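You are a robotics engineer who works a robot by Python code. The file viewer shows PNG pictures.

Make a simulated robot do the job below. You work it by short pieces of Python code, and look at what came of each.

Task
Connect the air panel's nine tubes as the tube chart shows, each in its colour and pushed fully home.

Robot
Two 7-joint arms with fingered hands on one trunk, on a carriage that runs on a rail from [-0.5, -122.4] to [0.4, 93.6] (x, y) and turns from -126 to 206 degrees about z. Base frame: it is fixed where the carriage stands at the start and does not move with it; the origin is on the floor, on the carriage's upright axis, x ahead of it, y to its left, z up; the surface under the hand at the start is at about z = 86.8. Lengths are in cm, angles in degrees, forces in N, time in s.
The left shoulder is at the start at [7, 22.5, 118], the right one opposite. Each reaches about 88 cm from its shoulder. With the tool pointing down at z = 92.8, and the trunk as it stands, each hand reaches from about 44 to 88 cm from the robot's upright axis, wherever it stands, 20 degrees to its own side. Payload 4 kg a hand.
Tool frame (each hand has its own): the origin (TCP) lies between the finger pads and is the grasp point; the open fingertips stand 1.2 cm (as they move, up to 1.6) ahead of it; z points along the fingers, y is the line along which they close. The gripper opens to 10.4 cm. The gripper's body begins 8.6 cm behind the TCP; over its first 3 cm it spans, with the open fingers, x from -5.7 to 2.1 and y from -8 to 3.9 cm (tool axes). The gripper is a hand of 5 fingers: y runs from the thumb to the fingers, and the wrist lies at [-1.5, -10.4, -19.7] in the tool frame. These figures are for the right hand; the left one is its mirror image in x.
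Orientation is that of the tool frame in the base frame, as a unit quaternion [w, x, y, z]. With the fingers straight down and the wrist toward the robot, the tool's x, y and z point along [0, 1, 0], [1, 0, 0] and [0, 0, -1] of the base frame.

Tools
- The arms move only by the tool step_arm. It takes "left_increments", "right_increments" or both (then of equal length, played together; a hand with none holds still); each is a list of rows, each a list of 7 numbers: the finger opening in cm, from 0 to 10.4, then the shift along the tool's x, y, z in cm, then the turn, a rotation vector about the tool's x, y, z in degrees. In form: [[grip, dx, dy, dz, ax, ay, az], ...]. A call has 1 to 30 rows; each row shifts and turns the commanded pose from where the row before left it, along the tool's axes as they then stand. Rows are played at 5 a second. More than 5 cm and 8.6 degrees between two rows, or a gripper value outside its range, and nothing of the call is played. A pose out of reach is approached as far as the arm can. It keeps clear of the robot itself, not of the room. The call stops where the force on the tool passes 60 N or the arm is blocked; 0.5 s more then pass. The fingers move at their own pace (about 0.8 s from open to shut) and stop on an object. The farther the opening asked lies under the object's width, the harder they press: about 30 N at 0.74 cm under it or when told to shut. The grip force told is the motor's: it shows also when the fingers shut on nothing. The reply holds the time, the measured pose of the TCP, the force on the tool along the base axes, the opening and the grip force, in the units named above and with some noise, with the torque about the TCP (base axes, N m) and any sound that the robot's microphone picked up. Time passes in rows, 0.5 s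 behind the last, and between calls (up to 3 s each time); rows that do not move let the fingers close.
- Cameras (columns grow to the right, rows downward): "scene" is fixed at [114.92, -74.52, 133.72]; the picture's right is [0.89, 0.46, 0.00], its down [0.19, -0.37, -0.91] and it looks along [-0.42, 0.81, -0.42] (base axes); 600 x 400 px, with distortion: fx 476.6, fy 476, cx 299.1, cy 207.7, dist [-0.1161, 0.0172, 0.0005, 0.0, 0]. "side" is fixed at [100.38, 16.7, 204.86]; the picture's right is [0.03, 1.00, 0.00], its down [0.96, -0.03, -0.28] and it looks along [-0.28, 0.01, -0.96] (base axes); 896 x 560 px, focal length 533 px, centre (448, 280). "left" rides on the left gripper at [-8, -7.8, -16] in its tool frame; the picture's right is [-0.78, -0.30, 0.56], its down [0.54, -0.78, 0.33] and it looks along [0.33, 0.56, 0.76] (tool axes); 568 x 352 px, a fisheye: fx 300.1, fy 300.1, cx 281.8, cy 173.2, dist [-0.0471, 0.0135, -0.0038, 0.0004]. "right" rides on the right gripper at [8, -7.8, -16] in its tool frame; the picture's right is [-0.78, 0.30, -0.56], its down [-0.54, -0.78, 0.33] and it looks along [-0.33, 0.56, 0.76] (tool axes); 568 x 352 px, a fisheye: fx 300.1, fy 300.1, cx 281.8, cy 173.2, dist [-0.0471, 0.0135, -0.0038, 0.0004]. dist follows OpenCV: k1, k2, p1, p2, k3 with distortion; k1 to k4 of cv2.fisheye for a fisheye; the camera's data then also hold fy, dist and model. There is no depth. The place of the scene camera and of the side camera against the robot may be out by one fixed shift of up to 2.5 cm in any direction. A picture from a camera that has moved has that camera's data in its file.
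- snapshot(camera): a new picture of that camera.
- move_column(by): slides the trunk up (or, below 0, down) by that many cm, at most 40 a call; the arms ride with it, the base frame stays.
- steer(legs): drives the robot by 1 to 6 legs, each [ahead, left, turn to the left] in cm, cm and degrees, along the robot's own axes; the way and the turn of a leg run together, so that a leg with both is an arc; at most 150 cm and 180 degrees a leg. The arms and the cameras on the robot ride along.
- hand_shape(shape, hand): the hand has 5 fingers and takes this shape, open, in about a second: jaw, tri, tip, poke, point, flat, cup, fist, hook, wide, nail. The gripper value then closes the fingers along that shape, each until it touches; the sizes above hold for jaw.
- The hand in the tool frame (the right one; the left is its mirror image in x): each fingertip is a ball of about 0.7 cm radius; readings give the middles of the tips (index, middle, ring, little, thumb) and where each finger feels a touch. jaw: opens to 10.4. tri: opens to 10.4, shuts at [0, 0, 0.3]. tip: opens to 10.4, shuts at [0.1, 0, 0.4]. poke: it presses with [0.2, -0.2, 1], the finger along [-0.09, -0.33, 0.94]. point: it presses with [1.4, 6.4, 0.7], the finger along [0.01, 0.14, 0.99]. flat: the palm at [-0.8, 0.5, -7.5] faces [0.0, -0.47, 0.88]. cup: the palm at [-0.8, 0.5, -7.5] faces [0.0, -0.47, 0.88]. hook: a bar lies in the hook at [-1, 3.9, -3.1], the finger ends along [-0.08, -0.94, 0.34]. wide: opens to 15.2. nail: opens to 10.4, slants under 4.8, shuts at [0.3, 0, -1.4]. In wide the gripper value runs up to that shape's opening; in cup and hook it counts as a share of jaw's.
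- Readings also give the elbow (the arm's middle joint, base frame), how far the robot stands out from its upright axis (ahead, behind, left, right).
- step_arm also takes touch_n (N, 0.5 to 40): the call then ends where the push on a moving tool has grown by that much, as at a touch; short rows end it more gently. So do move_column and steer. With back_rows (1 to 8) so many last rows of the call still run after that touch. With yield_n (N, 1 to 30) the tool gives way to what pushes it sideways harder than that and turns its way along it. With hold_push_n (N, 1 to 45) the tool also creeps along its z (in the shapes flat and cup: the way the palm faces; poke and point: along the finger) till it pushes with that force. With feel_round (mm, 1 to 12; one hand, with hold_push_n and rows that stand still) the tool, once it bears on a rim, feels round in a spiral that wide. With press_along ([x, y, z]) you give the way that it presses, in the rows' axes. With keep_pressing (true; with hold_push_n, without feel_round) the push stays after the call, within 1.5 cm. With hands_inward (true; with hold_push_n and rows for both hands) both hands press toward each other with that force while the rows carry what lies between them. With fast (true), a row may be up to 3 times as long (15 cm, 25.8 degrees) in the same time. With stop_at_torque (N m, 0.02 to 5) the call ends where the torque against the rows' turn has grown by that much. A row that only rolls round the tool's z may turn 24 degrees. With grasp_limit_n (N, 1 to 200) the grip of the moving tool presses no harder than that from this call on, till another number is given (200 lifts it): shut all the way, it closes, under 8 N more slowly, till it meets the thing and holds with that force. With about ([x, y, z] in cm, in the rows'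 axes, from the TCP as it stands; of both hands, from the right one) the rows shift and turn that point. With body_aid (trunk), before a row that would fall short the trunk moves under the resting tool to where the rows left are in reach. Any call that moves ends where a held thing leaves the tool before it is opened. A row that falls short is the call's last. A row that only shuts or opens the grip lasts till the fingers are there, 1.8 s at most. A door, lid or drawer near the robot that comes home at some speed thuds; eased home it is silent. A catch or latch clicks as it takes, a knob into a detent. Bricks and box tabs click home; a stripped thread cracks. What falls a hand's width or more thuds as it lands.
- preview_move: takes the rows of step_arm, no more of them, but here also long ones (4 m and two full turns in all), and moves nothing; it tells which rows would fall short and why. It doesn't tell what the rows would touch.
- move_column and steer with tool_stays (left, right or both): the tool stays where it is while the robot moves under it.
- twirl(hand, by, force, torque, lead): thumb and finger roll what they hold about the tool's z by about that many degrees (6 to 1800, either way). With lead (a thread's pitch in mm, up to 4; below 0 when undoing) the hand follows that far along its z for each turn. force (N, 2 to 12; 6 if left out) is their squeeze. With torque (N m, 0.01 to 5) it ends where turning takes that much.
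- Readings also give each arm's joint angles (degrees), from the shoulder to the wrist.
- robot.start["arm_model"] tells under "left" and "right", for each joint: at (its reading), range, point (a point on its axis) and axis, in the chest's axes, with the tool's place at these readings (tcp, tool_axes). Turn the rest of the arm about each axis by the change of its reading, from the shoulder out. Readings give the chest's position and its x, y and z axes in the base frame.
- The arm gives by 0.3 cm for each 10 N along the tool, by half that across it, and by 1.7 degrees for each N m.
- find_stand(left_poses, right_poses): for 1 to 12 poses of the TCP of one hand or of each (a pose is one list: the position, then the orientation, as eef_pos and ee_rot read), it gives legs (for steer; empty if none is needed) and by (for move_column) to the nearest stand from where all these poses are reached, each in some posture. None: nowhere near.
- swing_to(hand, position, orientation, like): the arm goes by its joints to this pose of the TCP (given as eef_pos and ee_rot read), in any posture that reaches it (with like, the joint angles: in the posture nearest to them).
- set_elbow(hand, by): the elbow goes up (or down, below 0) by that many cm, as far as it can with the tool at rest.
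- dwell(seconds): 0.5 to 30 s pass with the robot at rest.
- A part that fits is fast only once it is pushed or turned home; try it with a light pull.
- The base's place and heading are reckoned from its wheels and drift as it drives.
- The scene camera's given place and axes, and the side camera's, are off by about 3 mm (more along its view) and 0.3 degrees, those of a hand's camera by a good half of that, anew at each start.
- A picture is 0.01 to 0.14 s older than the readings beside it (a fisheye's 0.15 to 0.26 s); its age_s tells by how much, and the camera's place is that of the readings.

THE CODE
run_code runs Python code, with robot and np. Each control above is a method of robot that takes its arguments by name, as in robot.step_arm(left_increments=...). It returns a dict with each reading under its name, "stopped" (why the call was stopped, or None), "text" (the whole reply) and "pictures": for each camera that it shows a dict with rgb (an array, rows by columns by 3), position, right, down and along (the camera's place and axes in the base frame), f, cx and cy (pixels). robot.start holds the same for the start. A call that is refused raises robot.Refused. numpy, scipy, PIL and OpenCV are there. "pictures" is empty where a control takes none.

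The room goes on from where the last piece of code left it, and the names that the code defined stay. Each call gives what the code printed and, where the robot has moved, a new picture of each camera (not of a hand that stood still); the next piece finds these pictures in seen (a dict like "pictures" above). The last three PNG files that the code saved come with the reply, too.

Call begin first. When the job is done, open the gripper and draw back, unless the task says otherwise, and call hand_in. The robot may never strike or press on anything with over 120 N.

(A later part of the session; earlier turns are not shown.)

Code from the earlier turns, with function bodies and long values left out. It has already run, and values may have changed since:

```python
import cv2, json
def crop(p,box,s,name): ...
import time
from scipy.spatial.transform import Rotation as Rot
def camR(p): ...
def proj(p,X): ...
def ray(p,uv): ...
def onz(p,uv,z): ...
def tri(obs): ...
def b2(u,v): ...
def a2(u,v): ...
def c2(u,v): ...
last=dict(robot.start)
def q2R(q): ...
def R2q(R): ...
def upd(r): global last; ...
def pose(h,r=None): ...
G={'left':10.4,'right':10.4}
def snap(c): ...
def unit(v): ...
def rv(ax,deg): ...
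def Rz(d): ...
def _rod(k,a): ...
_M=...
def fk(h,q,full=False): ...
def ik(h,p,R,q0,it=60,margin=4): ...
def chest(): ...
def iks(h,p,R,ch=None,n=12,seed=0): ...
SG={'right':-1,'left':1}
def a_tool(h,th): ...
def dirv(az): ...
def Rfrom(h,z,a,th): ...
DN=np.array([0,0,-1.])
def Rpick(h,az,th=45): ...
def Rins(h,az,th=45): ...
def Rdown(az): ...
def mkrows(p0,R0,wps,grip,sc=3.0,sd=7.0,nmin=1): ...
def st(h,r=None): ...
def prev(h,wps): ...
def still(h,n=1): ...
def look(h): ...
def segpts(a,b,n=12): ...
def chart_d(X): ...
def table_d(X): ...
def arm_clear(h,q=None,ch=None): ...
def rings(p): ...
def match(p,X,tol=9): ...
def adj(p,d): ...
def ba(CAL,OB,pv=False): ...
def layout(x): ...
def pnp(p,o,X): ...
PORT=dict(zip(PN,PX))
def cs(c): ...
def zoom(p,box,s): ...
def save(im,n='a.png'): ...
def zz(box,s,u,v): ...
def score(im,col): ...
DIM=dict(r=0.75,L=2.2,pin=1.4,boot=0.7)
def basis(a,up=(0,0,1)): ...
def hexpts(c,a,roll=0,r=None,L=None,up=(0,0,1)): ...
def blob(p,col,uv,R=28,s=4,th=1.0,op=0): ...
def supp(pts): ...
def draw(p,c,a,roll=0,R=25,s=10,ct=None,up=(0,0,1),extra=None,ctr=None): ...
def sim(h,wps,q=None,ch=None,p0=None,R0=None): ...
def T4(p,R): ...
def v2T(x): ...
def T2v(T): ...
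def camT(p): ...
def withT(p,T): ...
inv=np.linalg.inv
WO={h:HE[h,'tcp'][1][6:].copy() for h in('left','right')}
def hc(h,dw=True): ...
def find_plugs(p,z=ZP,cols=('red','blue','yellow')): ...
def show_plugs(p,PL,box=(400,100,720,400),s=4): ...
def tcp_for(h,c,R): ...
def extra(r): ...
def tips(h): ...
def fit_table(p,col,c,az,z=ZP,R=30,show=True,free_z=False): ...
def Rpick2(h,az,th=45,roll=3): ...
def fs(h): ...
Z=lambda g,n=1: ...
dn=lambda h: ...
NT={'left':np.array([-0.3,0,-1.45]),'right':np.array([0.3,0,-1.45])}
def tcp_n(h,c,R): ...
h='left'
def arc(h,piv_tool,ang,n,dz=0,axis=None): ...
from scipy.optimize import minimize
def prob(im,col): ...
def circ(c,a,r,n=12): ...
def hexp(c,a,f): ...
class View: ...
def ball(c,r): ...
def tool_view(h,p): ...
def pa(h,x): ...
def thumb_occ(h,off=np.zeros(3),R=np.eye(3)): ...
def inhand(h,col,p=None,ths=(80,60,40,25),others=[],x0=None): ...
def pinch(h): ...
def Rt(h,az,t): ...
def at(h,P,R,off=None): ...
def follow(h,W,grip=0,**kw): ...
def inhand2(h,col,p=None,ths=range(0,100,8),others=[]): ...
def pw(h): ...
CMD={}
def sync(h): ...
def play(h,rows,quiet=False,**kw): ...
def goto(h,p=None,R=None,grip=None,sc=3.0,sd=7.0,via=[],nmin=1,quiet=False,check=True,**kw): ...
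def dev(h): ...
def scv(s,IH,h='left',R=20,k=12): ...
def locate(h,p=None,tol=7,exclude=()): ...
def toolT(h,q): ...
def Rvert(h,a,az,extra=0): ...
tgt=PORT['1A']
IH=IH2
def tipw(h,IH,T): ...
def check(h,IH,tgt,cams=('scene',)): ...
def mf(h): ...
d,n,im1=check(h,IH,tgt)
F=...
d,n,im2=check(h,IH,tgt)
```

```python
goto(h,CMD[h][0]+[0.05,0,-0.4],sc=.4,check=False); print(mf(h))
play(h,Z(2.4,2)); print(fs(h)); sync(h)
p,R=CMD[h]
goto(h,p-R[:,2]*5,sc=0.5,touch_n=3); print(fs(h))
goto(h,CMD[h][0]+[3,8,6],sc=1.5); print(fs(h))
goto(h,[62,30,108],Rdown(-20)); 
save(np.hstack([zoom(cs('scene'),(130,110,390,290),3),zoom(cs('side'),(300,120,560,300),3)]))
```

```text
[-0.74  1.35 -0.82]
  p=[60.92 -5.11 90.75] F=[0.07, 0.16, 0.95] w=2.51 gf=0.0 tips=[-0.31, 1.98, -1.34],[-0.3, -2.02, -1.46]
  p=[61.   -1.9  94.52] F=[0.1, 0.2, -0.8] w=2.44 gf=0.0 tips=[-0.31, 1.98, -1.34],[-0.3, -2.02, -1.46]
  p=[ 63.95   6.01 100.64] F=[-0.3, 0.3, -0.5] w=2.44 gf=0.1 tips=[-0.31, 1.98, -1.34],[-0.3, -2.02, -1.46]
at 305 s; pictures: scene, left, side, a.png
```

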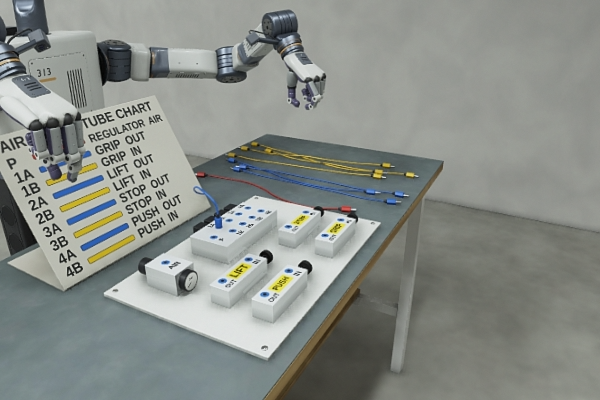

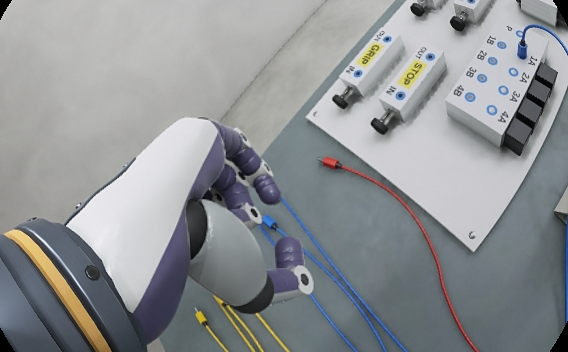

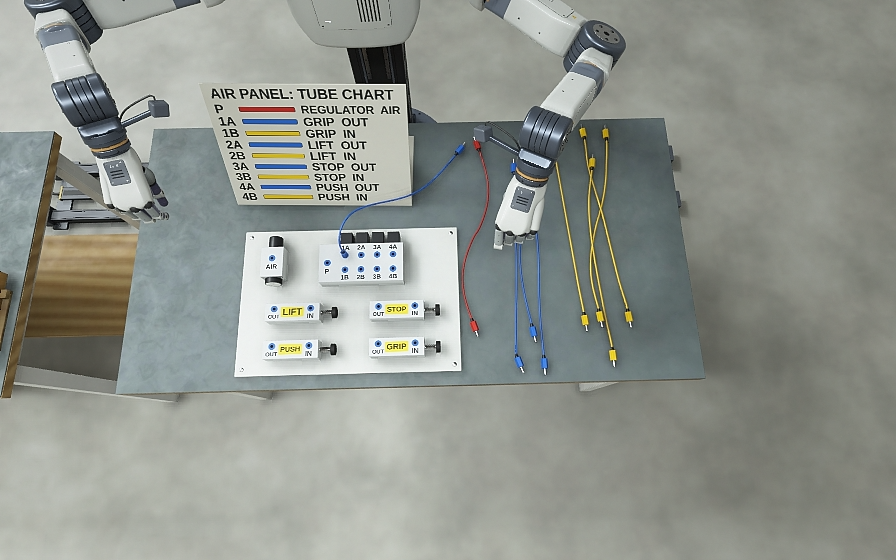

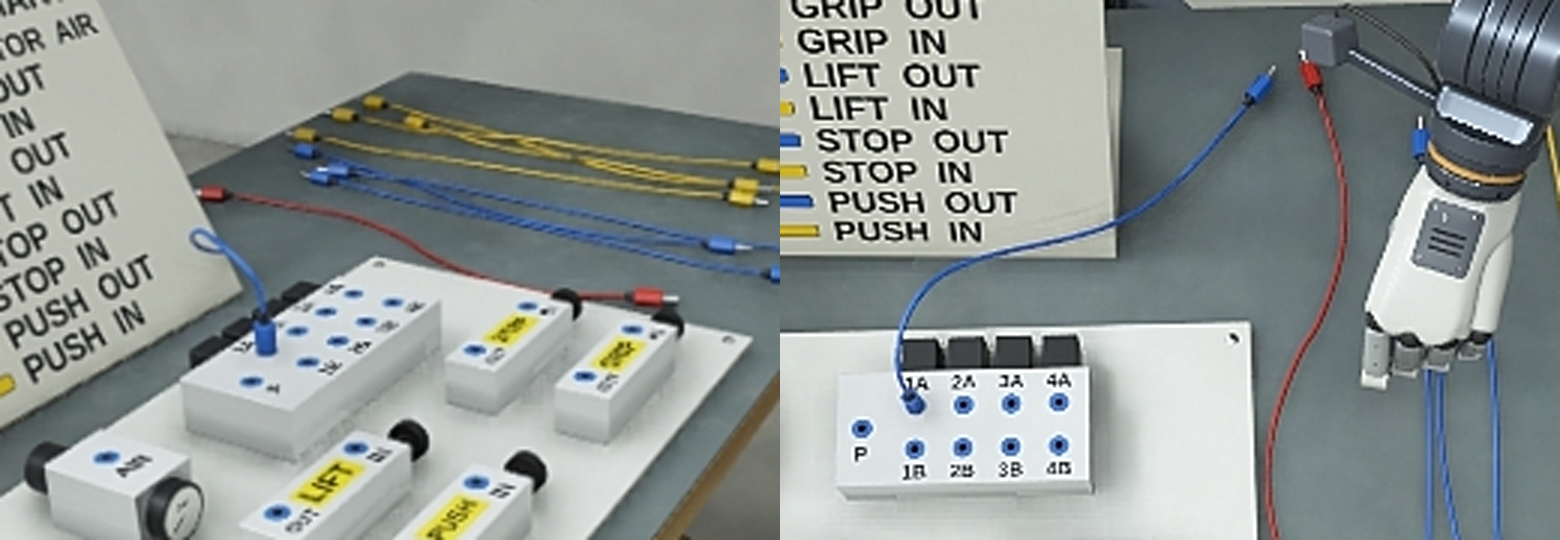

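```python
def chs(yc,turn,z): return (np.array([0,yc,float(z)]),Rz(turn))
def family(h,p,R,ch,seeds=None):
    c,Rc=ch; pc=Rc.T@(p-c); Rr=Rc.T@R; rg=_M[h][5]; out=[]
    wr=pc+Rr@np.array([SG[h]*1.5,-10.4,-19.7])
    if np.linalg.norm(wr-[7,22.5*SG[h],0])>65.3: return []
    for q0 in seeds or [(55,45,-55,85,60,-60,20),(70,75,-80,90,80,-50,60),(45,20,-30,85,20,-70,60),(60,60,-60,100,-30,-70,130),(70,25,-40,35,80,-80,-70)]:
        q=np.array(q0,float)
        if h=='right': q=q*[1,1,1,1,-1,-1,-1]+[0,0,0,0,0,0,-90]
        q,e=ik(h,pc,Rr,q,it=40)
        if e<3e-3:
            m=np.minimum(q-rg[:,0],rg[:,1]-q).min(); a,b=arm_clear(h,q,ch); out.append((min(m/3,a,b),round(m),a,b,q.round()))
    return sorted(out,key=lambda t:-t[0])
def survey(name,h,P,R,ycs=(-60,-40,-20,0,20),turns=(0,-25),zs=(118,130,140),top=4):
    p=at(h,P,R); res=[]
    for yc in ycs:
        for t in turns:
            for z in zs:
                f=family(h,p,R,chs(yc,t,z))
                if f: res.append((round(f[0][0],1),yc,t,z,f[0][1:]))
    res.sort(key=lambda t:-t[0]); print(name,len(res))
    for r in res[:top]: print('   ',r)
    return res
t0=time.time(); up=np.array([0,0,1.3])
survey('near135',h,[32.8,22.5,86.3],Rt(h,135,0),ycs=(-20,0,20,40),turns=(0,25))
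survey('near180',h,[35,36,86.3],Rt(h,180,0),ycs=(-20,0,20,40),turns=(0,25))
survey('far85',h,[85.5,36,86.3],Rt(h,0,0),ycs=(0,20,40),turns=(-25,-40,-55),zs=(105,118))
for k,azl in(('P',78),('P',-10),('AIR',90),('AIR',160),('LI',160),('PO',160),('PO',135),('SO',45),('GO',60)):
    survey(f'{k} {azl}',h,PORT[k]+up,Rt(h,azl,-30),top=3)
print(time.time()-t0)
```

```text
near135 16
    (2.4, -20, 0, 130, (17, 2.4, 12.2, array([  5.,  84., -59., 127.,   6., -68., 120.])))
    (2.4, -20, 0, 140, (34, 2.4, 12.2, array([ -2.,  69., -57., 110.,  -3., -62., 119.])))
    (2.4, -20, 25, 118, (17, 2.4, 12.2, array([ 39.,  57., -58., 127.,  25., -89.,  80.])))
    (2.4, -20, 25, 130, (30, 2.4, 12.2, array([ 27.,  51., -60., 114.,  11., -76.,  82.])))
near180 16
    (9.1, -20, 0, 130, (38, 9.1, 12.2, array([ 12.,  82., -52., 106.,  35., -77., 132.])))
    (9.1, -20, 0, 140, (41, 9.1, 12.2, array([  7.,  67., -50.,  90.,  25., -72., 131.])))
    (9.1, -20, 25, 130, (32, 9.1, 12.2, array([ 60.,  49., -91.,  90.,  35., -83., 120.])))
    (9.1, -20, 25, 140, (36, 9.1, 12.2, array([ 30.,  35., -53.,  74.,   9., -79., 104.])))
far85 1
    (np.float64(9.0), 40, -55, 105, (27, 32.3, 10.7, array([ 81.,  68., -69.,  29., 112., -84., -76.])))
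P 78 25
    (10.6, 0, -25, 140, (57, 10.6, 14.2, array([ 51.,  44., -90.,  82.,  16., -24., 107.])))
    (10.2, 20, -25, 130, (43, 10.2, 14.2, array([ 63.,  20., -87.,  72.,  31., -41.,  97.])))
    (10.2, 20, -25, 140, (36, 10.2, 14.2, array([ 55.,  13., -87.,  54.,  25., -29.,  98.])))
P -10 4
    (4.1, -20, -25, 130, (22, 4.1, 14.2, array([ 61.,  44., -75.,  40., 123., -93., -77.])))
    (2.4, 0, -25, 118, (31, 2.4, 14.2, array([  89.,   28., -116.,   45.,  -24.,   81.,  117.])))
    (-2.2, -40, -25, 118, (7, -2.2, 14.2, array([  85.,   61., -112.,   35.,  -38.,  108.,   87.])))
AIR 90 26
    (7.5, 0, -25, 140, (48, 7.5, 14.6, array([ 50.,  25., -84.,  74.,  10., -44., 117.])))
    (7.0, -20, -25, 140, (51, 7.0, 14.6, array([ 41.,  54., -81.,  93.,   4., -33., 119.])))
    (6.6, -40, -25, 140, (22, 6.6, 14.6, array([ 27.,  75., -75.,  90., -27.,  -9., 150.])))
AIR 160 21
    (3.0, -60, -25, 140, (10, 3.0, 14.6, array([-11.,  75., -35.,  94.,   5., -55., 162.])))
    (np.float64(2.9), 0, -25, 140, (9, 3.5, 14.6, array([ 53.,  -6., -84.,  39.,  15., -89., 163.])))
    (np.float64(2.5), -60, -25, 130, (8, 3.3, 14.6, array([ 54.,  93., -99., 108.,  16., -57., 164.])))
LI 160 21
    (8.1, -60, -25, 140, (25, 8.1, 13.8, array([ 28.,  69., -70.,  57.,  22., -31., 147.])))
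    (6.3, -60, -25, 130, (28, 6.3, 13.8, array([ 54.,  83., -93.,  74.,  32., -37., 144.])))
    (np.float64(6.1), 0, -25, 140, (18, 6.6, 13.8, array([ 57.,   1., -82.,  27.,  18., -72., 154.])))
PO 160 10
    (10.0, -60, -25, 140, (36, 10.0, 13.8, array([ 48.,  54., -84.,  38.,  34., -32., 136.])))
    (np.float64(8.4), -40, -25, 140, (25, 9.6, 13.8, array([ 52.,  42., -82.,  50.,  23., -56., 147.])))
    (5.4, -60, -25, 130, (39, 5.4, 13.8, array([ 56.,  68., -85.,  61.,  37., -44., 133.])))
PO 135 14
    (np.float64(10.0), -60, -25, 140, (30, 11.1, 13.8, array([  52.,   56., -104.,   32.,   79.,   -4.,   89.])))
    (9.5, -40, -25, 140, (41, 9.5, 13.8, array([ 48.,  50., -80.,  55.,  20., -34., 131.])))
    (8.8, -20, -25, 140, (39, 8.8, 13.8, array([ 55.,  26., -81.,  44.,  18., -47., 133.])))
SO 45 6
    (13.8, 20, -25, 118, (48, 21.6, 13.8, array([ 72.,  30., -73.,  50., 105., -50.,  -4.])))
    (10.8, 0, -25, 130, (41, 10.8, 13.8, array([ 56.,  46., -69.,  49., 123., -51., -33.])))
    (np.float64(9.5), 20, -25, 130, (29, 20.2, 13.8, array([ 64.,  20., -70.,  31., 112., -46., -24.])))
GO 60 1
    (5.8, 0, -25, 118, (42, 5.8, 13.8, array([ 70.,  45., -69.,  44., 113., -53., -12.])))
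6.7221901416778564
at 305 s; pictures: none, as the robot has not moved
```

```python
def base(): return np.array(last['robot x, y, heading'],float)
def stand(yc=None,turn=None,z=None,stays=None,zfirst=True):
    kw={'tool_stays':stays} if stays else {}
    def col():
        if z is not None and abs(z-chest()[0][2])>1:
            r=upd(robot.move_column(by=float(z-chest()[0][2]),**kw)); ex=[l for l in extra(r) if '_touch' not in l]
            if ex or r['stopped']: print('  col>>',ex,r['stopped'])
    if zfirst: col()
    x,y,ph=base(); legs=[]
    if turn is not None and abs(turn-ph)>1.5: legs.append([0,0,float(turn-ph)]); ph=turn
    if yc is not None and abs(yc-y)>1: d=yc-y; legs.append([float(d*np.sin(np.radians(ph))+0.004*d*np.cos(np.radians(ph))),float(d*np.cos(np.radians(ph))),0])
    if legs:
        r=upd(robot.steer(legs=legs,**kw)); ex=[l for l in extra(r) if '_touch' not in l]
        if ex or r['stopped']: print('  steer>>',ex,r['stopped'])
    if not zfirst: col()
    upd(robot.dwell(seconds=0.5)); sync('left'); sync('right')
    print('stand',base(),chest()[0],'clear',arm_clear('left'),arm_clear('right'),'elbow',last['left_elbow'])
def rewo(h='left',tol=12,ref=None):
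    p=hc(h); q,n,e=locate(h,p,tol=tol)
    if n>=4:
        T=toolT(h,q); d=T[:3,3]-(p['tcp']+WO[h]); WO[h]=WO[h]+d
        print('rewo n',n,'e',round(e,2),'d',d,'rot',np.degrees(Rot.from_matrix(T[:3,:3]@p['R'].T).as_rotvec()),'WO',WO[h])
    else: print('rewo: only',n)
    return q
stand(0,-25,124)
print(st('left'),st('right'))
goto(h,[68,20,102],Rt(h,50,0),via=[([66,20,112],Rt(h,55,0))]); q=rewo(); print(st(h),last['left_elbow'])
```

```text
stand [  0.11   0.05 -25.1 ] [  0.05   0.13 123.83] clear (10.7, 27.4) (21.9, 39.9) elbow [45.78, 33.28, 120.42]
left p=[ 69.33   1.   113.57] F=[0.5, -0.1, -0.1] w=2.44 gf=0.1 q=[77.0, 55.0, -54.8, 91.8, 75.1, -78.5, 11.8] stop=None right p=[ 37.78 -55.93 117.81] F=[-0.3, 0.4, -0.3] w=1.0 gf=0.0 q=[99.5, 67.4, -78.6, 99.3, -97.0, 74.9, -157.2] stop=None
rewo n 11 e 0.06 d [ 0.02  0.02 -0.07] rot [-0.1   0.16  0.  ] WO [-0.01  0.17 -0.51]
left p=[ 68.02  19.92 102.03] F=[-0.1, 0.6, -0.3] w=2.44 gf=0.1 q=[54.6, 83.9, -54.9, 97.9, 88.0, -53.5, -2.5] stop=None [34.48, 45.79, 121.65]
at 312 s; pictures: scene, right, left, side
```

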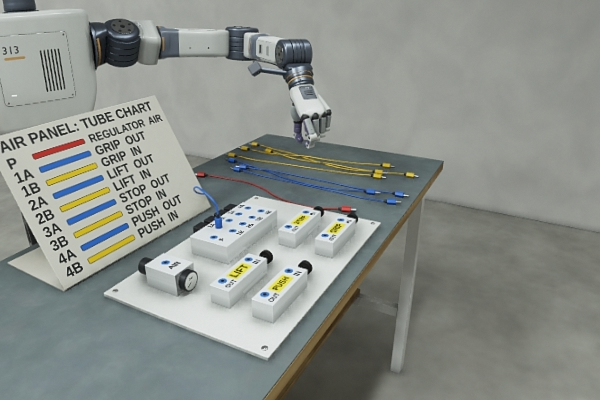

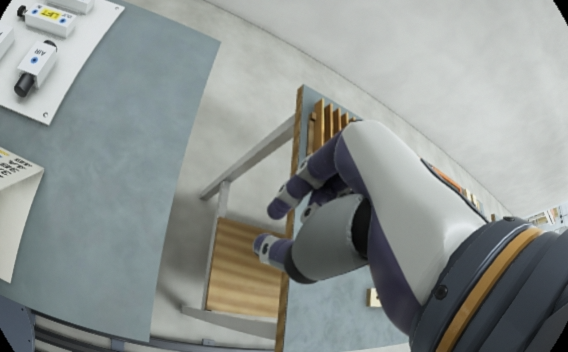

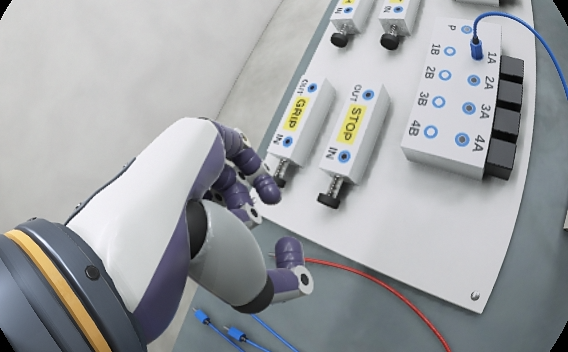

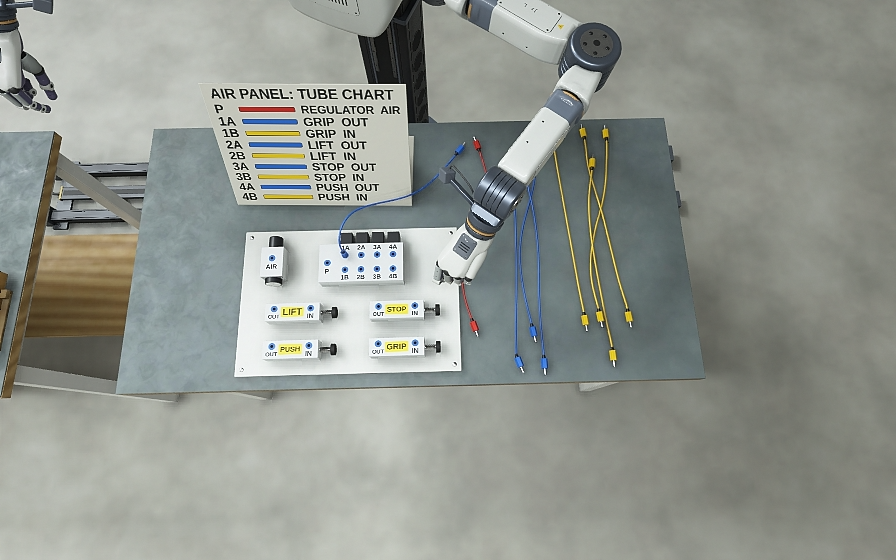

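```python
ZP=86.2; ZPL=87.0
def fit_world(h,p,col,c,az,zs=0.12,azs=6,pitch=0):
    tp,R=p['tcp']+WO[h],p['R']
    v=View(p,col,c,R=30,occ=[thumb_occ(h,tp,R)])
    def pr(x):
        a=dirv(x[3])*np.cos(np.radians(pitch))+DN*np.sin(np.radians(pitch)); return np.array(x[:3]),a,rv(a,x[4])@np.array([0,0,1.])
    def f(x): return v.cost(*pr(x))+1.5*(((x[2]-c[2])/zs)**2+((x[3]-az)/azs)**2+(np.linalg.norm(x[:2]-c[:2])/0.8)**2+(x[4]/25)**2)
    g=sorted([(f(np.array([c[0]+dx,c[1]+dy,c[2],az,0])),dx,dy) for dx in np.arange(-.6,.61,.3) for dy in np.arange(-.6,.61,.3)]); x=np.array([c[0]+g[0][1],c[1]+g[0][2],c[2],az,0])
    for it in range(2):
        x=minimize(f,x,method='Nelder-Mead',options=dict(initial_simplex=np.vstack([x,x+np.diag([.2,.2,.1,5,12])]),xatol=.02,fatol=.05,maxfev=300)).x
    return x[:3],x[3],x[4],cv2.resize(v.show(*pr(x)),(400,400))
PK={}
def hover(h,col,c,az,tilt=0,via=[],grip=2.5,hz=2.6):
    c=np.array(c,float); R=Rt(h,az,tilt); p=at(h,c+[0,0,0.12],R)
    s=sim(h,list(via)+[(p+[0,0,6],R),(p,R)]); print(s)
    if s['err']>0.03: raise RuntimeError('unreachable')
    goto(h,p+[0,0,hz],R,via=list(via)+[(p+[0,0,6],R)],grip=grip)
    pic=hc(h); c2_,az2,ro,im=fit_world(h,pic,col,c,az); print('plug',c2_,round(az2,1),'roll',round(ro),'shift',c2_-c,dev(h)[0])
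    PK.update(c=np.r_[c2_[:2],c2_[2]],az=az2,tilt=tilt,col=col,im=im,off=dev(h)[0]); return im
def grab(h,back=0.05,az=None):
    c,col=PK['c'],PK['col']; az=PK['az'] if az is None else az; R=Rt(h,az,PK['tilt'])
    p=at(h,c-dirv(az)*back+[0,0,0.12],R)-PK['off']*0.5
    goto(h,p+[0,0,0.9],R,sc=0.8)
    r=goto(h,p+[0,0,-0.5],R,sc=0.15,touch_n=2,quiet=True); print('touch',r['stopped'] is not None,pw(h),last.get(h+'_touch'))
    g=G[h]; play(h,Z(g,5),hold_push_n=3,press_along=dn(h),quiet=True); print('pressed',pw(h),last.get(h+'_mean force'),last.get(h+'_touch'))
    ims=[zoom(snap(h),(235,170,325,280),4)]
    if pw(h)[2]>c[2]+0.45: save(ims[0]); raise RuntimeError('fingers stand too high')
    play(h,Z(0,6),hold_push_n=3,press_along=dn(h),grasp_limit_n=5,quiet=True); print('shut',last[h+'_grip_width'],last[h+'_gripper_force'],last.get(h+'_touch'))
    ims.append(zoom(look(h),(235,170,325,280),4))
    goto(h,CMD[h][0]+[0,0,1.3],sc=0.7)
    for f_,n in((5,5),(9,8),(14,8),(20,5)):
        r=play(h,Z(0,n),grasp_limit_n=f_,quiet=True); print(f_,last[h+'_grip_width'],last[h+'_gripper_force'],last.get(h+'_touch'))
        if r['stopped'] or last[h+'_grip_width']<0.3: break
    ims.append(zoom(look(h),(235,170,325,280),4)); return np.hstack(ims)
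save(hover(h,'red',[77.25,24.5,ZP],16))
```

```text
{'err': 0.001, 'lim': 21, 'chart': 8.4, 'table': 12.3, 'q': array([ 60.,  48., -54.,  23., 109., -73., -89.])}
plug [77.05 24.55 86.24] 18.3 roll -13 shift [-0.2   0.05  0.04] [-0.1   0.07  0.19]
at 315 s; pictures: scene, left, side, a.png
```

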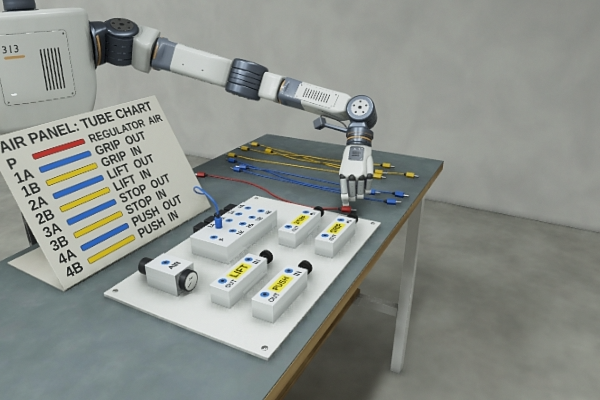

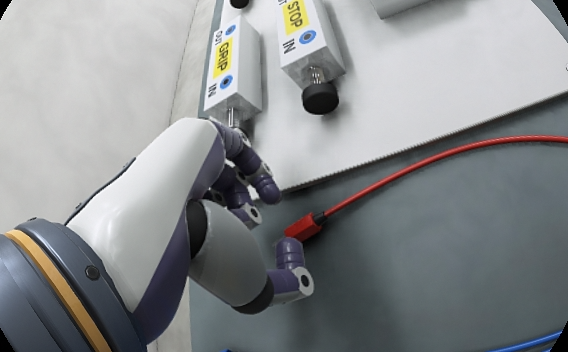

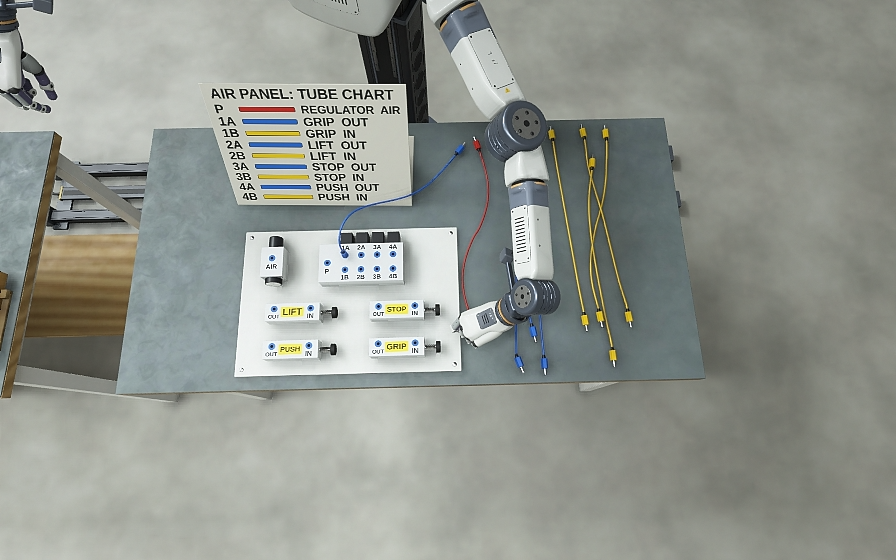

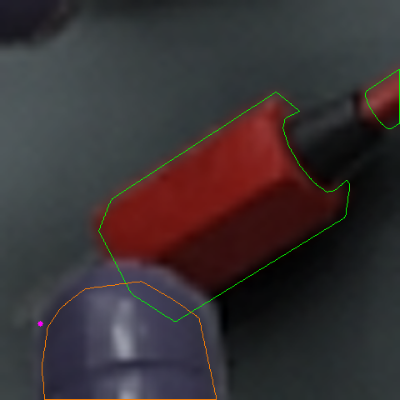

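```python
im=grab(h); IH=inhand2(h,'red'); print(IH['x']); save(np.hstack([im,cv2.resize(IH['img'],(440,440))]))
```

```text
touch True [76.93 24.71 86.68] [[0.16, 3.57, -1.37], None, None, None, None]
pressed [77.   24.62 86.68] [-0.08, -0.06, 2.08] [[-0.05, 3.61, -1.17], None, None, None, None]
shut 0.89 4.7 [[-0.34, 0.54, -1.02], None, None, None, [-0.21, -0.78, -1.09]]
5 0.83 5.0 [[-0.31, 0.43, -1.0], None, None, None, [-0.26, -0.86, -1.04]]
9 0.71 8.7 [[-0.22, 0.35, -0.96], None, None, None, [-0.28, -0.8, -0.95]]
14 0.61 13.7 [[-0.08, 0.39, -0.88], None, None, None, [-0.37, -0.95, -0.86]]
20 0.47 19.8 [[-0.26, 0.38, -0.94], None, None, None, [-0.46, -0.96, -0.9]]
[  0.04  -0.29   0.03 103.19  -3.11  29.45]
at 330 s; pictures: scene, left, side, a.png
```

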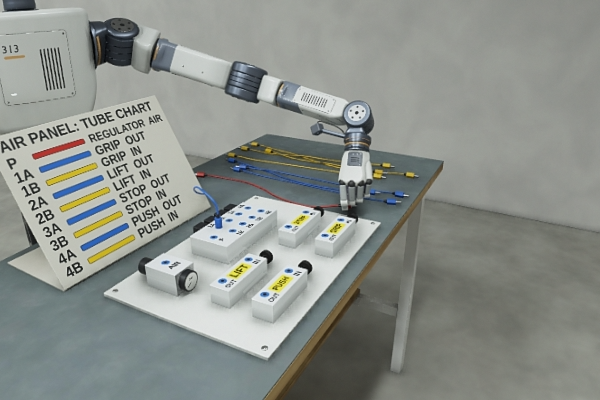

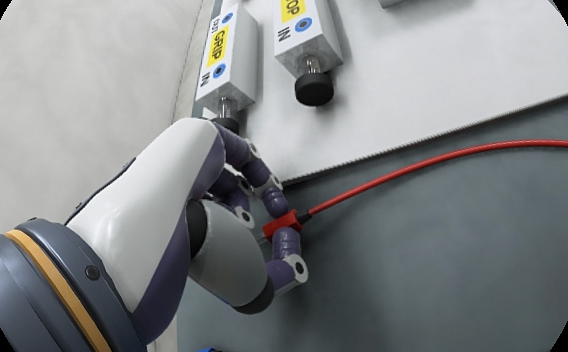

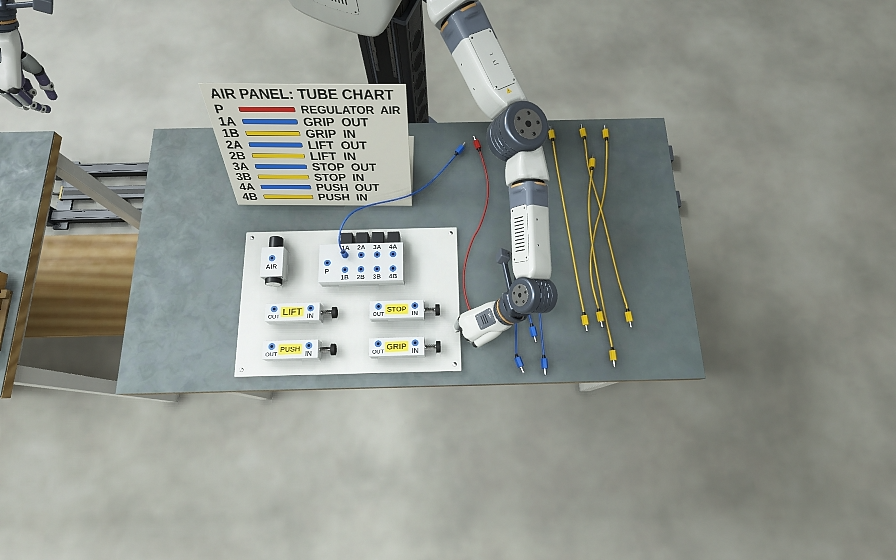

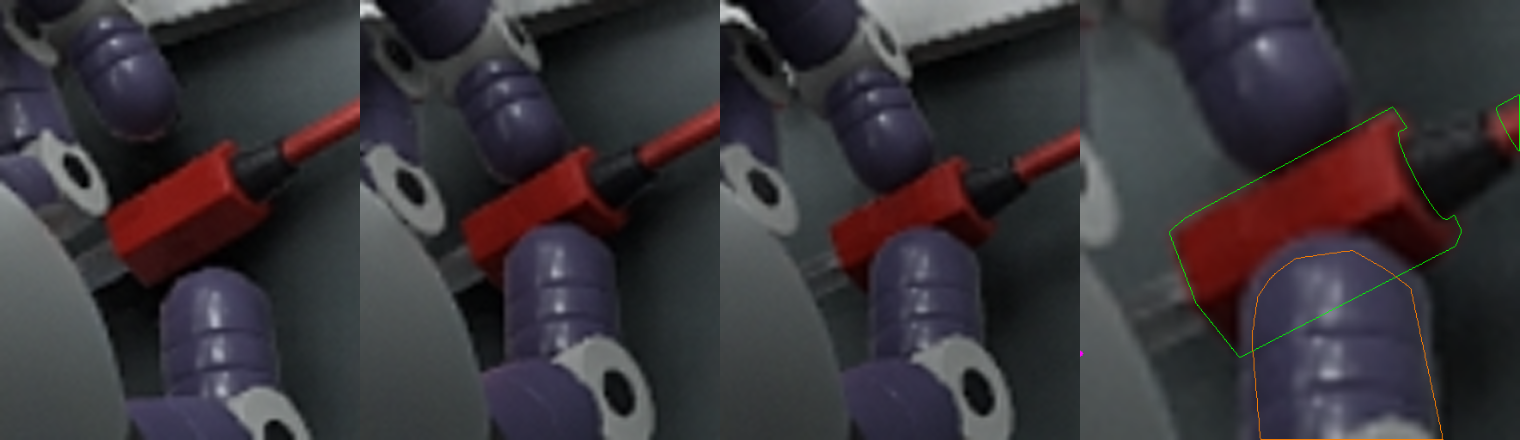

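```python
play(h,Z(0,1),grasp_limit_n=5,quiet=True)
def putdown(h,P,g=2.5):
    R=CMD[h][1]; p=at(h,P,R); goto(h,p+[0,0,0.9],sc=0.8)
    goto(h,p+[0,0,-0.5],sc=0.15,touch_n=2,quiet=True); print('down at',pw(h)); play(h,Z(g,2)); goto(h,CMD[h][0]+[0,0,2.6],sc=1)
putdown(h,[76.3,27.6,ZP+.15])
im0=hover(h,'red',[76.3,27.6,ZP],18)
im=grab(h); IH=inhand2(h,'red'); print(IH['x']); save(np.hstack([cv2.resize(im0,(440,440)),im]))
```

```text
down at [76.12 27.73 86.75]
{'err': 0.001, 'lim': 23, 'chart': 9.3, 'table': 12.3, 'q': array([ 57.,  52., -49.,  25., 108., -73., -89.])}
plug [76.36 27.82 86.18] 23.8 roll -11 shift [ 0.06  0.22 -0.02] [0.17 0.02 0.04]
touch True [76.37 27.81 86.26] None
pressed [76.36 27.78 86.19] [0.13, -0.33, 2.38] [[-0.62, 1.45, -0.69], None, None, None, [-0.26, -2.09, -0.68]]
shut 1.08 5.4 [[-0.43, 0.89, -1.24], None, None, None, [-0.25, -0.8, -1.33]]
5 1.05 5.0 [[-0.28, 0.64, -1.43], None, None, None, [-0.19, -0.96, -1.25]]
9 0.96 8.5 [[-0.29, 0.52, -1.59], None, None, None, [-0.3, -0.94, -1.27]]
14 0.74 14.0 [[-0.41, 0.52, -1.53], None, None, None, [-0.35, -0.93, -1.3]]
20 0.57 20.5 [[-0.23, 0.49, -1.4], None, None, None, [-0.35, -0.75, -1.32]]
[ 0.12 -0.06  0.08 99.12 -1.79 17.05]
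at 352 s; pictures: scene, left, side, a.png
```

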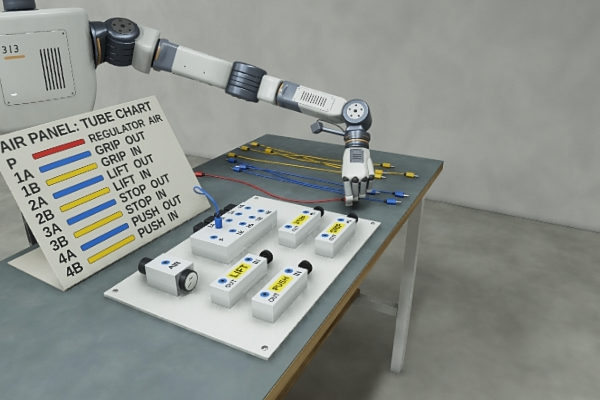

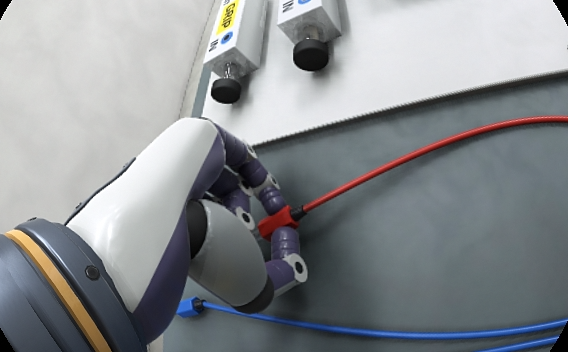

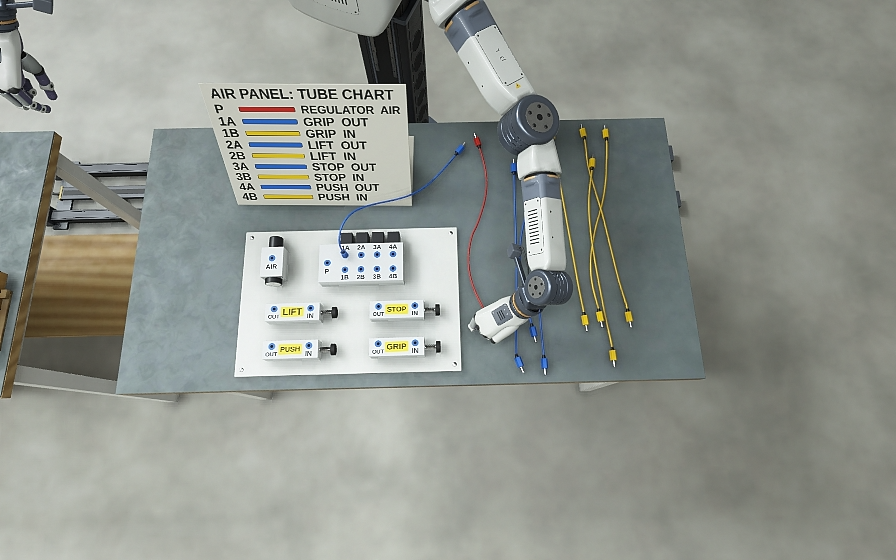

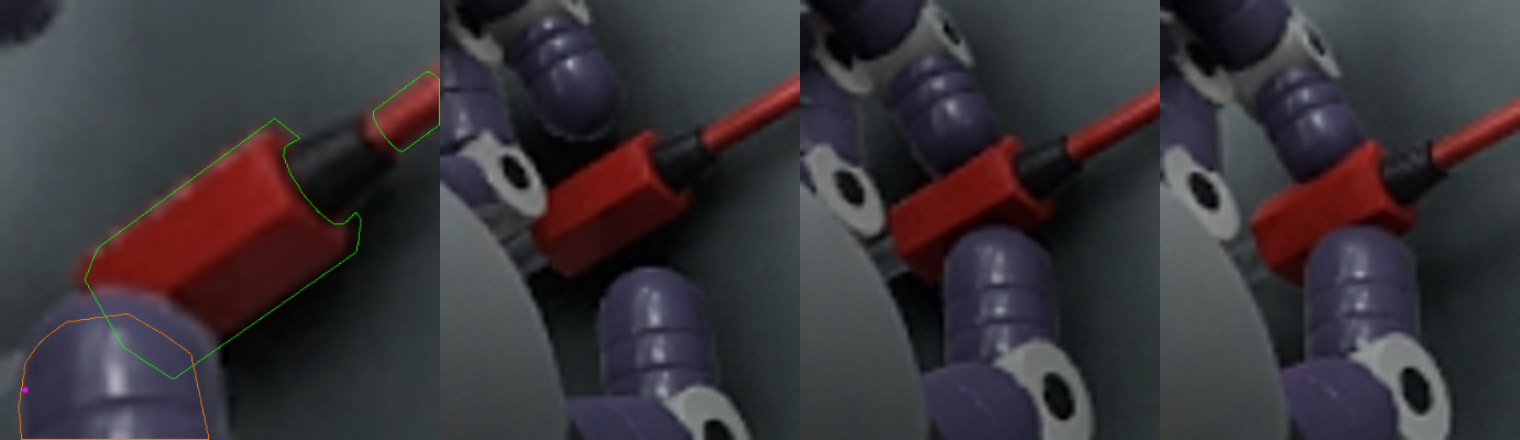

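```python
YF=8.75
def station(h,col,x=60.0,t_end=8,via=[],yend=0.92):
    R1=Rt(h,90,-25); R2=Rt(h,90,-t_end); off=pinch(h)*[1,0,1]
    goto(h,at(h,[x,YF+2.2,93],R1,off),R1,via=via,sc=2,sd=6)
    rewo(h); play(h,Z(0,2),grasp_limit_n=5,quiet=True)
    goto(h,at(h,[x,YF+1.45,91.0],R1,off),R1,sc=0.7)
    r=goto(h,at(h,[x,YF+1.4,89.25],R1,off),R1,sc=0.2,touch_n=7,quiet=True); print(' down',pw(h),last[h+'_ft_force'],r['stopped'])
    if r['stopped']: raise RuntimeError('station stop')
    r=goto(h,at(h,[x,YF+1.2,89.2],R2,off),R2,sc=0.2,sd=3,touch_n=7,quiet=True); print(' upright',pw(h),last[h+'_ft_force'],r['stopped'])
    r=goto(h,at(h,[x,YF+yend-0.12,89.2],R2,off),R2,sc=0.1,touch_n=4,quiet=True); print(' in',pw(h),mf(h),r['stopped'] is not None)
    goto(h,CMD[h][0]+[0,1.0,0.3],sc=0.5); play(h,Z(0,3),grasp_limit_n=14,quiet=True); play(h,Z(0,3),grasp_limit_n=25,quiet=True)
    goto(h,CMD[h][0]+[0,1.5,5],sc=1.5)
    IH=inhand2(h,col,ths=range(8,70,6)); print(' inhand',IH['x'],IH['tip'],last[h+'_grip_width'],last.get(h+'_touch')); return IH
play(h,Z(0,15),grasp_limit_n=16,quiet=True); print(last['left_grip_width'],last.get('left_touch'))
R_=Rt(h,60,-10)
IH=station(h,'red',via=[(CMD[h][0]+[-1,0,5],CMD[h][1]),(at(h,[67,22,95],R_),R_)])
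save(np.hstack([IH['img'],scv(cs('scene'),IH)]))
```

```text
0.57 [[-0.45, 0.53, -1.45], None, None, None, [-0.45, -0.79, -1.44]]
rewo n 11 e 0.05 d [-0.09 -0.02  0.19] rot [ 0.01 -0.09 -0.05] WO [-0.1   0.15 -0.32]
 down [59.74 10.31 88.86] [0.1, 0.4, -0.3] None
 upright [59.92 10.26 89.08] [-0.1, 0.4, -0.4] None
 in [59.82  9.86 88.85] [ 0.    2.67 -0.09] False
 inhand [ 0.08  0.21  0.08 49.16 -4.38  1.85] [ 1.69 -0.3   0.03] 0.6 [[-0.18, 0.47, -1.11], None, None, None, [-0.28, -0.8, -1.45]]
at 372 s; pictures: scene, left, side, a.png
```

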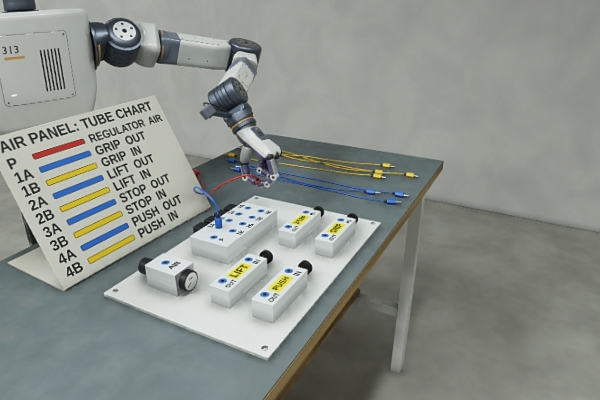

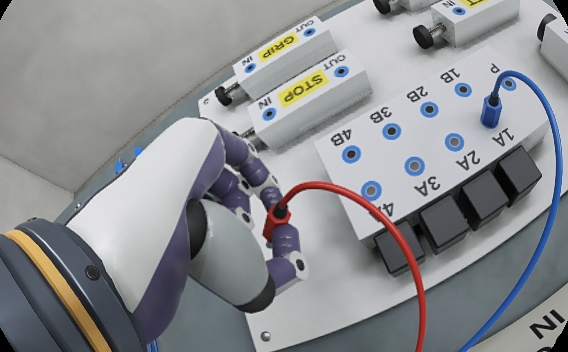

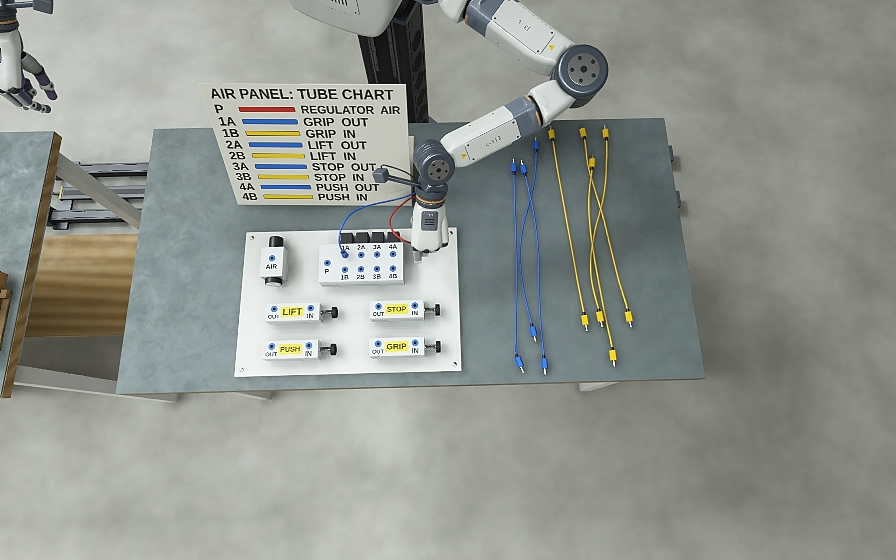

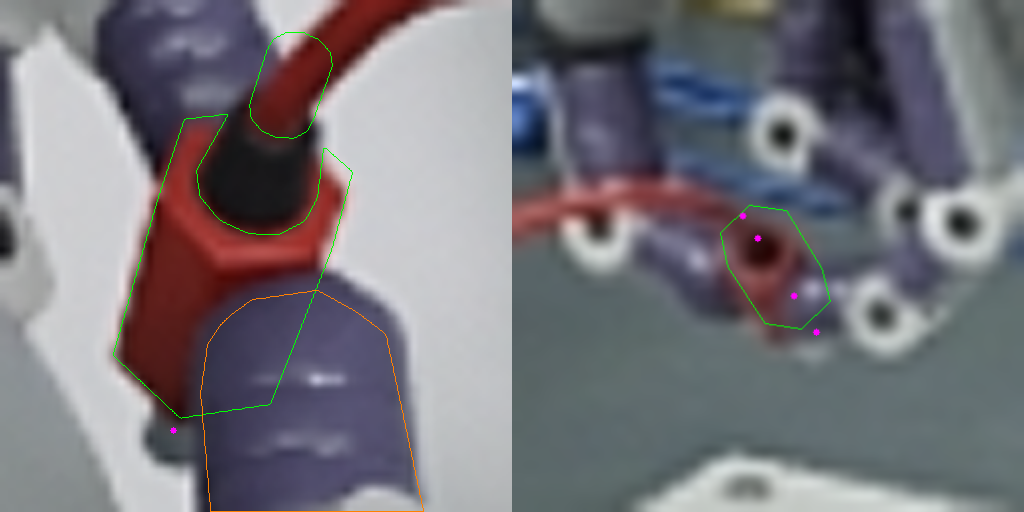

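```python
def rewo(h='left',tol=12,quiet=False):
    p=hc(h); q,n,e=locate(h,p,tol=tol)
    if n>=3:
        T=toolT(h,q); d=T[:3,3]-(p['tcp']+WO[h]); WO[h]=WO[h]+d
        if not quiet: print('rewo n',n,'e',round(e,2),'d',d,'dev',dev(h)[0],'WO',WO[h])
    else: print('rewo: only',n)
    sync(h); return q
def scene_view(h,col,T,s=None):
    s=s or cs('scene'); sv=withT(s,inv(T)@camT(s)); ft=np.array(last[h+'_fingertips']); cam=sv['position']; occ=[]
    if cam[1]>0: occ.append(np.vstack([ball(ft[0],0.68),ball(ft[0]+[0,1.6,-0.8],0.7)]))
    else: occ.append(thumb_occ(h))
    return View(sv,col,pinch(h),R=14,S=8,occ=occ)
def inhand3(h,col,x0,p,others,sy=0.07,w2=6):
    v=View(tool_view(h,p),col,pinch(h),occ=[thumb_occ(h)])
    def f(x):
        c,a,fl=pa(h,x); return v.cost(c,a,fl)+w2*sum(o.cost(c,a,fl) for o in others)+1.5*(((x[2]-0.03)/sy)**2+(x[4]/3)**2+(x[1]/0.25)**2+(x[0]/0.6)**2+(x[5]/12)**2)
    x=np.array(x0,float)
    for it in range(3): x=minimize(f,x,method='Nelder-Mead',options=dict(initial_simplex=np.vstack([x,x+np.diag([.2,.12,.08,6,3,10])]),xatol=.02,fatol=.05,maxfev=400)).x
    c,a,fl=pa(h,x); return dict(c=c,a=a,f=fl,x=x,tip=c+a*(DIM['L']/2+DIM['pin']),img=np.hstack([cv2.resize(o.show(c,a,fl),(512,512)) for o in [v]+others]))
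p=hc(h); q,n,e=locate(h,p); T=toolT(h,q); sv=scene_view(h,'red',T)
J=inhand3(h,'red',IH['x'],p,[sv],sy=0.3); print(n,J['x'],J['c'],IH['c'],J['tip'],IH['tip'],pinch(h)); save(J['img'])
```

```text
12 [ 0.01  0.24  0.08 51.17 -3.83  5.16] [-0.22 -0.1  -1.65] [-0.18 -0.11 -1.58] [ 1.7  -0.27 -0.1 ] [ 1.69 -0.3   0.03] [-0.38 -0.18 -1.47]
at 372 s; pictures: scene, side, a.png
```

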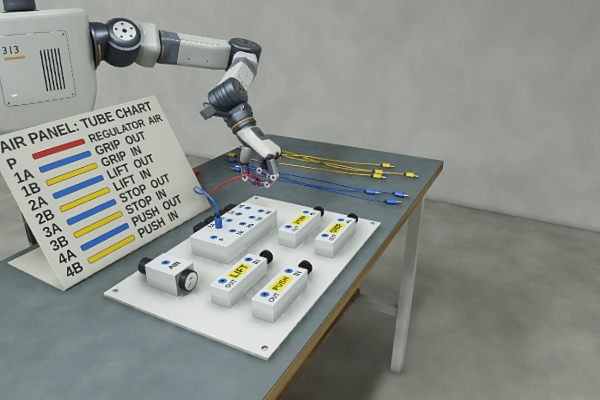

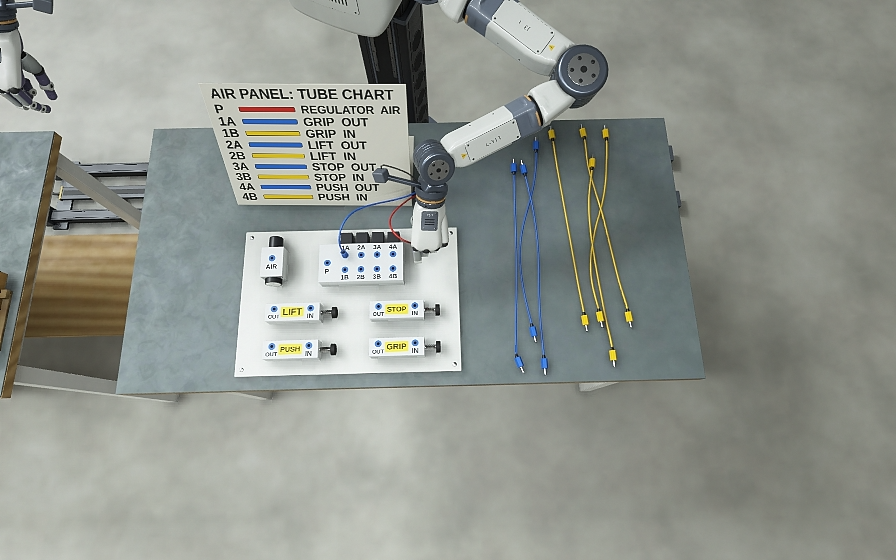

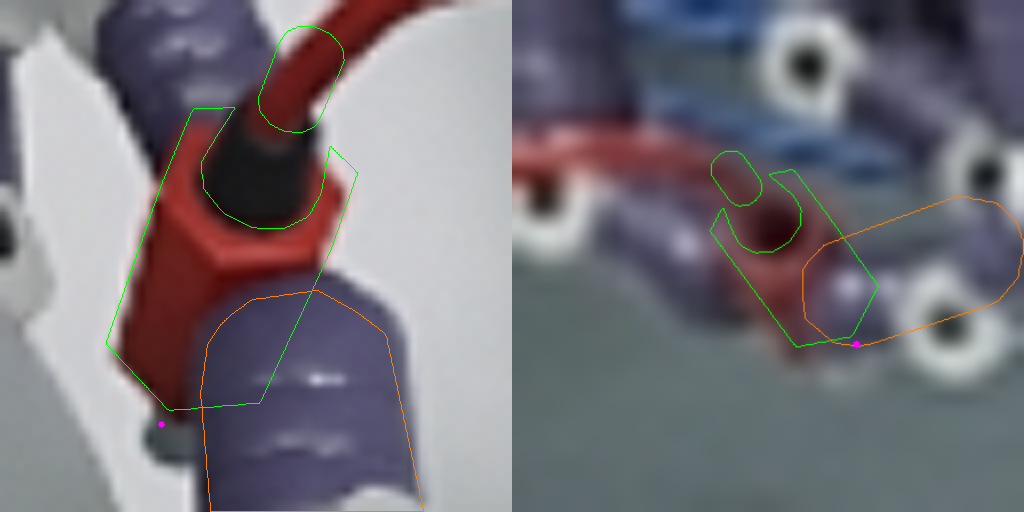

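```python
class View2(View):
    def __init__(s,p,col,c,R=32,S=4,occ=[]):
        View.__init__(s,p,col,c,R,S,occ)
        g=s.z.astype(np.float32).max(2); s.D=(np.clip((75-g)/30,0,1)*(1-s.P)).astype(np.float32)
    def parts(s,c,a,f):
        L=DIM['L']/2; body=s.poly(hexp(c,a,f)); e=c-a*(L+DIM['boot'])
        boot=s.poly(np.vstack([circ(c-a*L,a,0.41),circ(e,a,0.30)])); tube=s.poly(np.vstack([circ(e,a,.24),circ(e-a*0.7,a,.3)]))
        return body,boot,tube
    def render(s,c,a,f):
        body,boot,tube=s.parts(c,a,f); return np.maximum(body*(1-boot),0*tube)
    def cost(s,c,a,f):
        body,boot,tube=s.parts(c,a,f)
        return float((body*(1-boot)*(1-tube)*(1-2*s.P)*s.W).sum()+0.8*(boot*(1-tube)*(1-2*s.D)).sum()+0.5*(tube*(0.6-s.P*1.0)).sum())/s.S**2
RAYB=0.15
def inhand2(h,col,p=None,ths=range(0,110,8),x0=None):
    p=p or look(h); tv=tool_view(h,p); m=pinch(h); v=View2(tv,col,m,occ=[thumb_occ(h)])
    def f(x): return v.cost(*pa(h,x))+1.5*(((x[2]-0.1)/0.07)**2+(x[4]/2.5)**2+(x[1]/0.25)**2+(x[0]/0.6)**2+(x[5]/12)**2)
    if x0 is None:
        g=sorted([(f([d,n,0.1,th,-1,0]),d,n,th) for th in ths for d in(-.3,0,.3,.6) for n in(-.15,0,.15)]); _,d,n,th=g[0]; x0=[d,n,0.1,th,-1,0]
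    x=np.array(x0,float)
    for it in range(2): x=minimize(f,x,method='Nelder-Mead',options=dict(initial_simplex=np.vstack([x,x+np.diag([.2,.12,.06,6,3,10])]),xatol=.02,fatol=.05,maxfev=350)).x
    c,a,fl=pa(h,x); img=v.show(c,a,fl); c=c+RAYB*unit(c-tv['position'])
    return dict(c=c,a=a,f=fl,x=x,tip=c+a*(DIM['L']/2+DIM['pin']),img=img)
I0=inhand2(h,'red',p=p); print(I0['x'],I0['tip'])
def press_in(h,col,x=60.0,t_end=8,yend=0.8):
    R2=Rt(h,90,-t_end); off=NT[h]
    goto(h,at(h,[x,YF+2.2,89.35],R2,off),R2,sc=1); rewo(h); play(h,Z(0,2),grasp_limit_n=5,quiet=True)
    goto(h,at(h,[x,YF+1.6,89.35],R2,off),R2,sc=1)
    r=goto(h,at(h,[x,YF+yend-0.15,89.3],R2,off),R2,sc=0.1,touch_n=5,quiet=True); print(' in',pw(h),mf(h),r['stopped'] is not None)
    goto(h,CMD[h][0]+[0,1.0,0.3],sc=0.5); play(h,Z(0,3),grasp_limit_n=14,quiet=True); play(h,Z(0,3),grasp_limit_n=25,quiet=True)
    goto(h,CMD[h][0]+[0,1.5,5],sc=1.5)
    IH=inhand2(h,col,ths=range(8,70,6)); print(' inhand',IH['x'],IH['tip'],last[h+'_grip_width'],last.get(h+'_touch')); return IH
IH=press_in(h,'red')
save(np.hstack([I0['img'],IH['img'],scv(cs('scene'),IH)]))
```

```text
[ 0.21  0.16  0.17 48.87 -5.64  1.04] [ 1.81 -0.21  0.29]
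rewo n 10 e 0.1 d [-0.05 -0.03 -0.02] dev [ 0.23  0.08 -0.2 ] WO [-0.15  0.12 -0.34]
 in [59.51  9.68 89.21] [-1.03  4.8  -0.16] False
 inhand [ 0.35  0.2   0.23 45.26 -1.61  0.69] [1.87 0.03 0.51] 0.57 [[-0.35, 0.46, -1.44], None, None, None, [-0.23, -0.83, -1.38]]
at 383 s; pictures: scene, left, side, a.png
```

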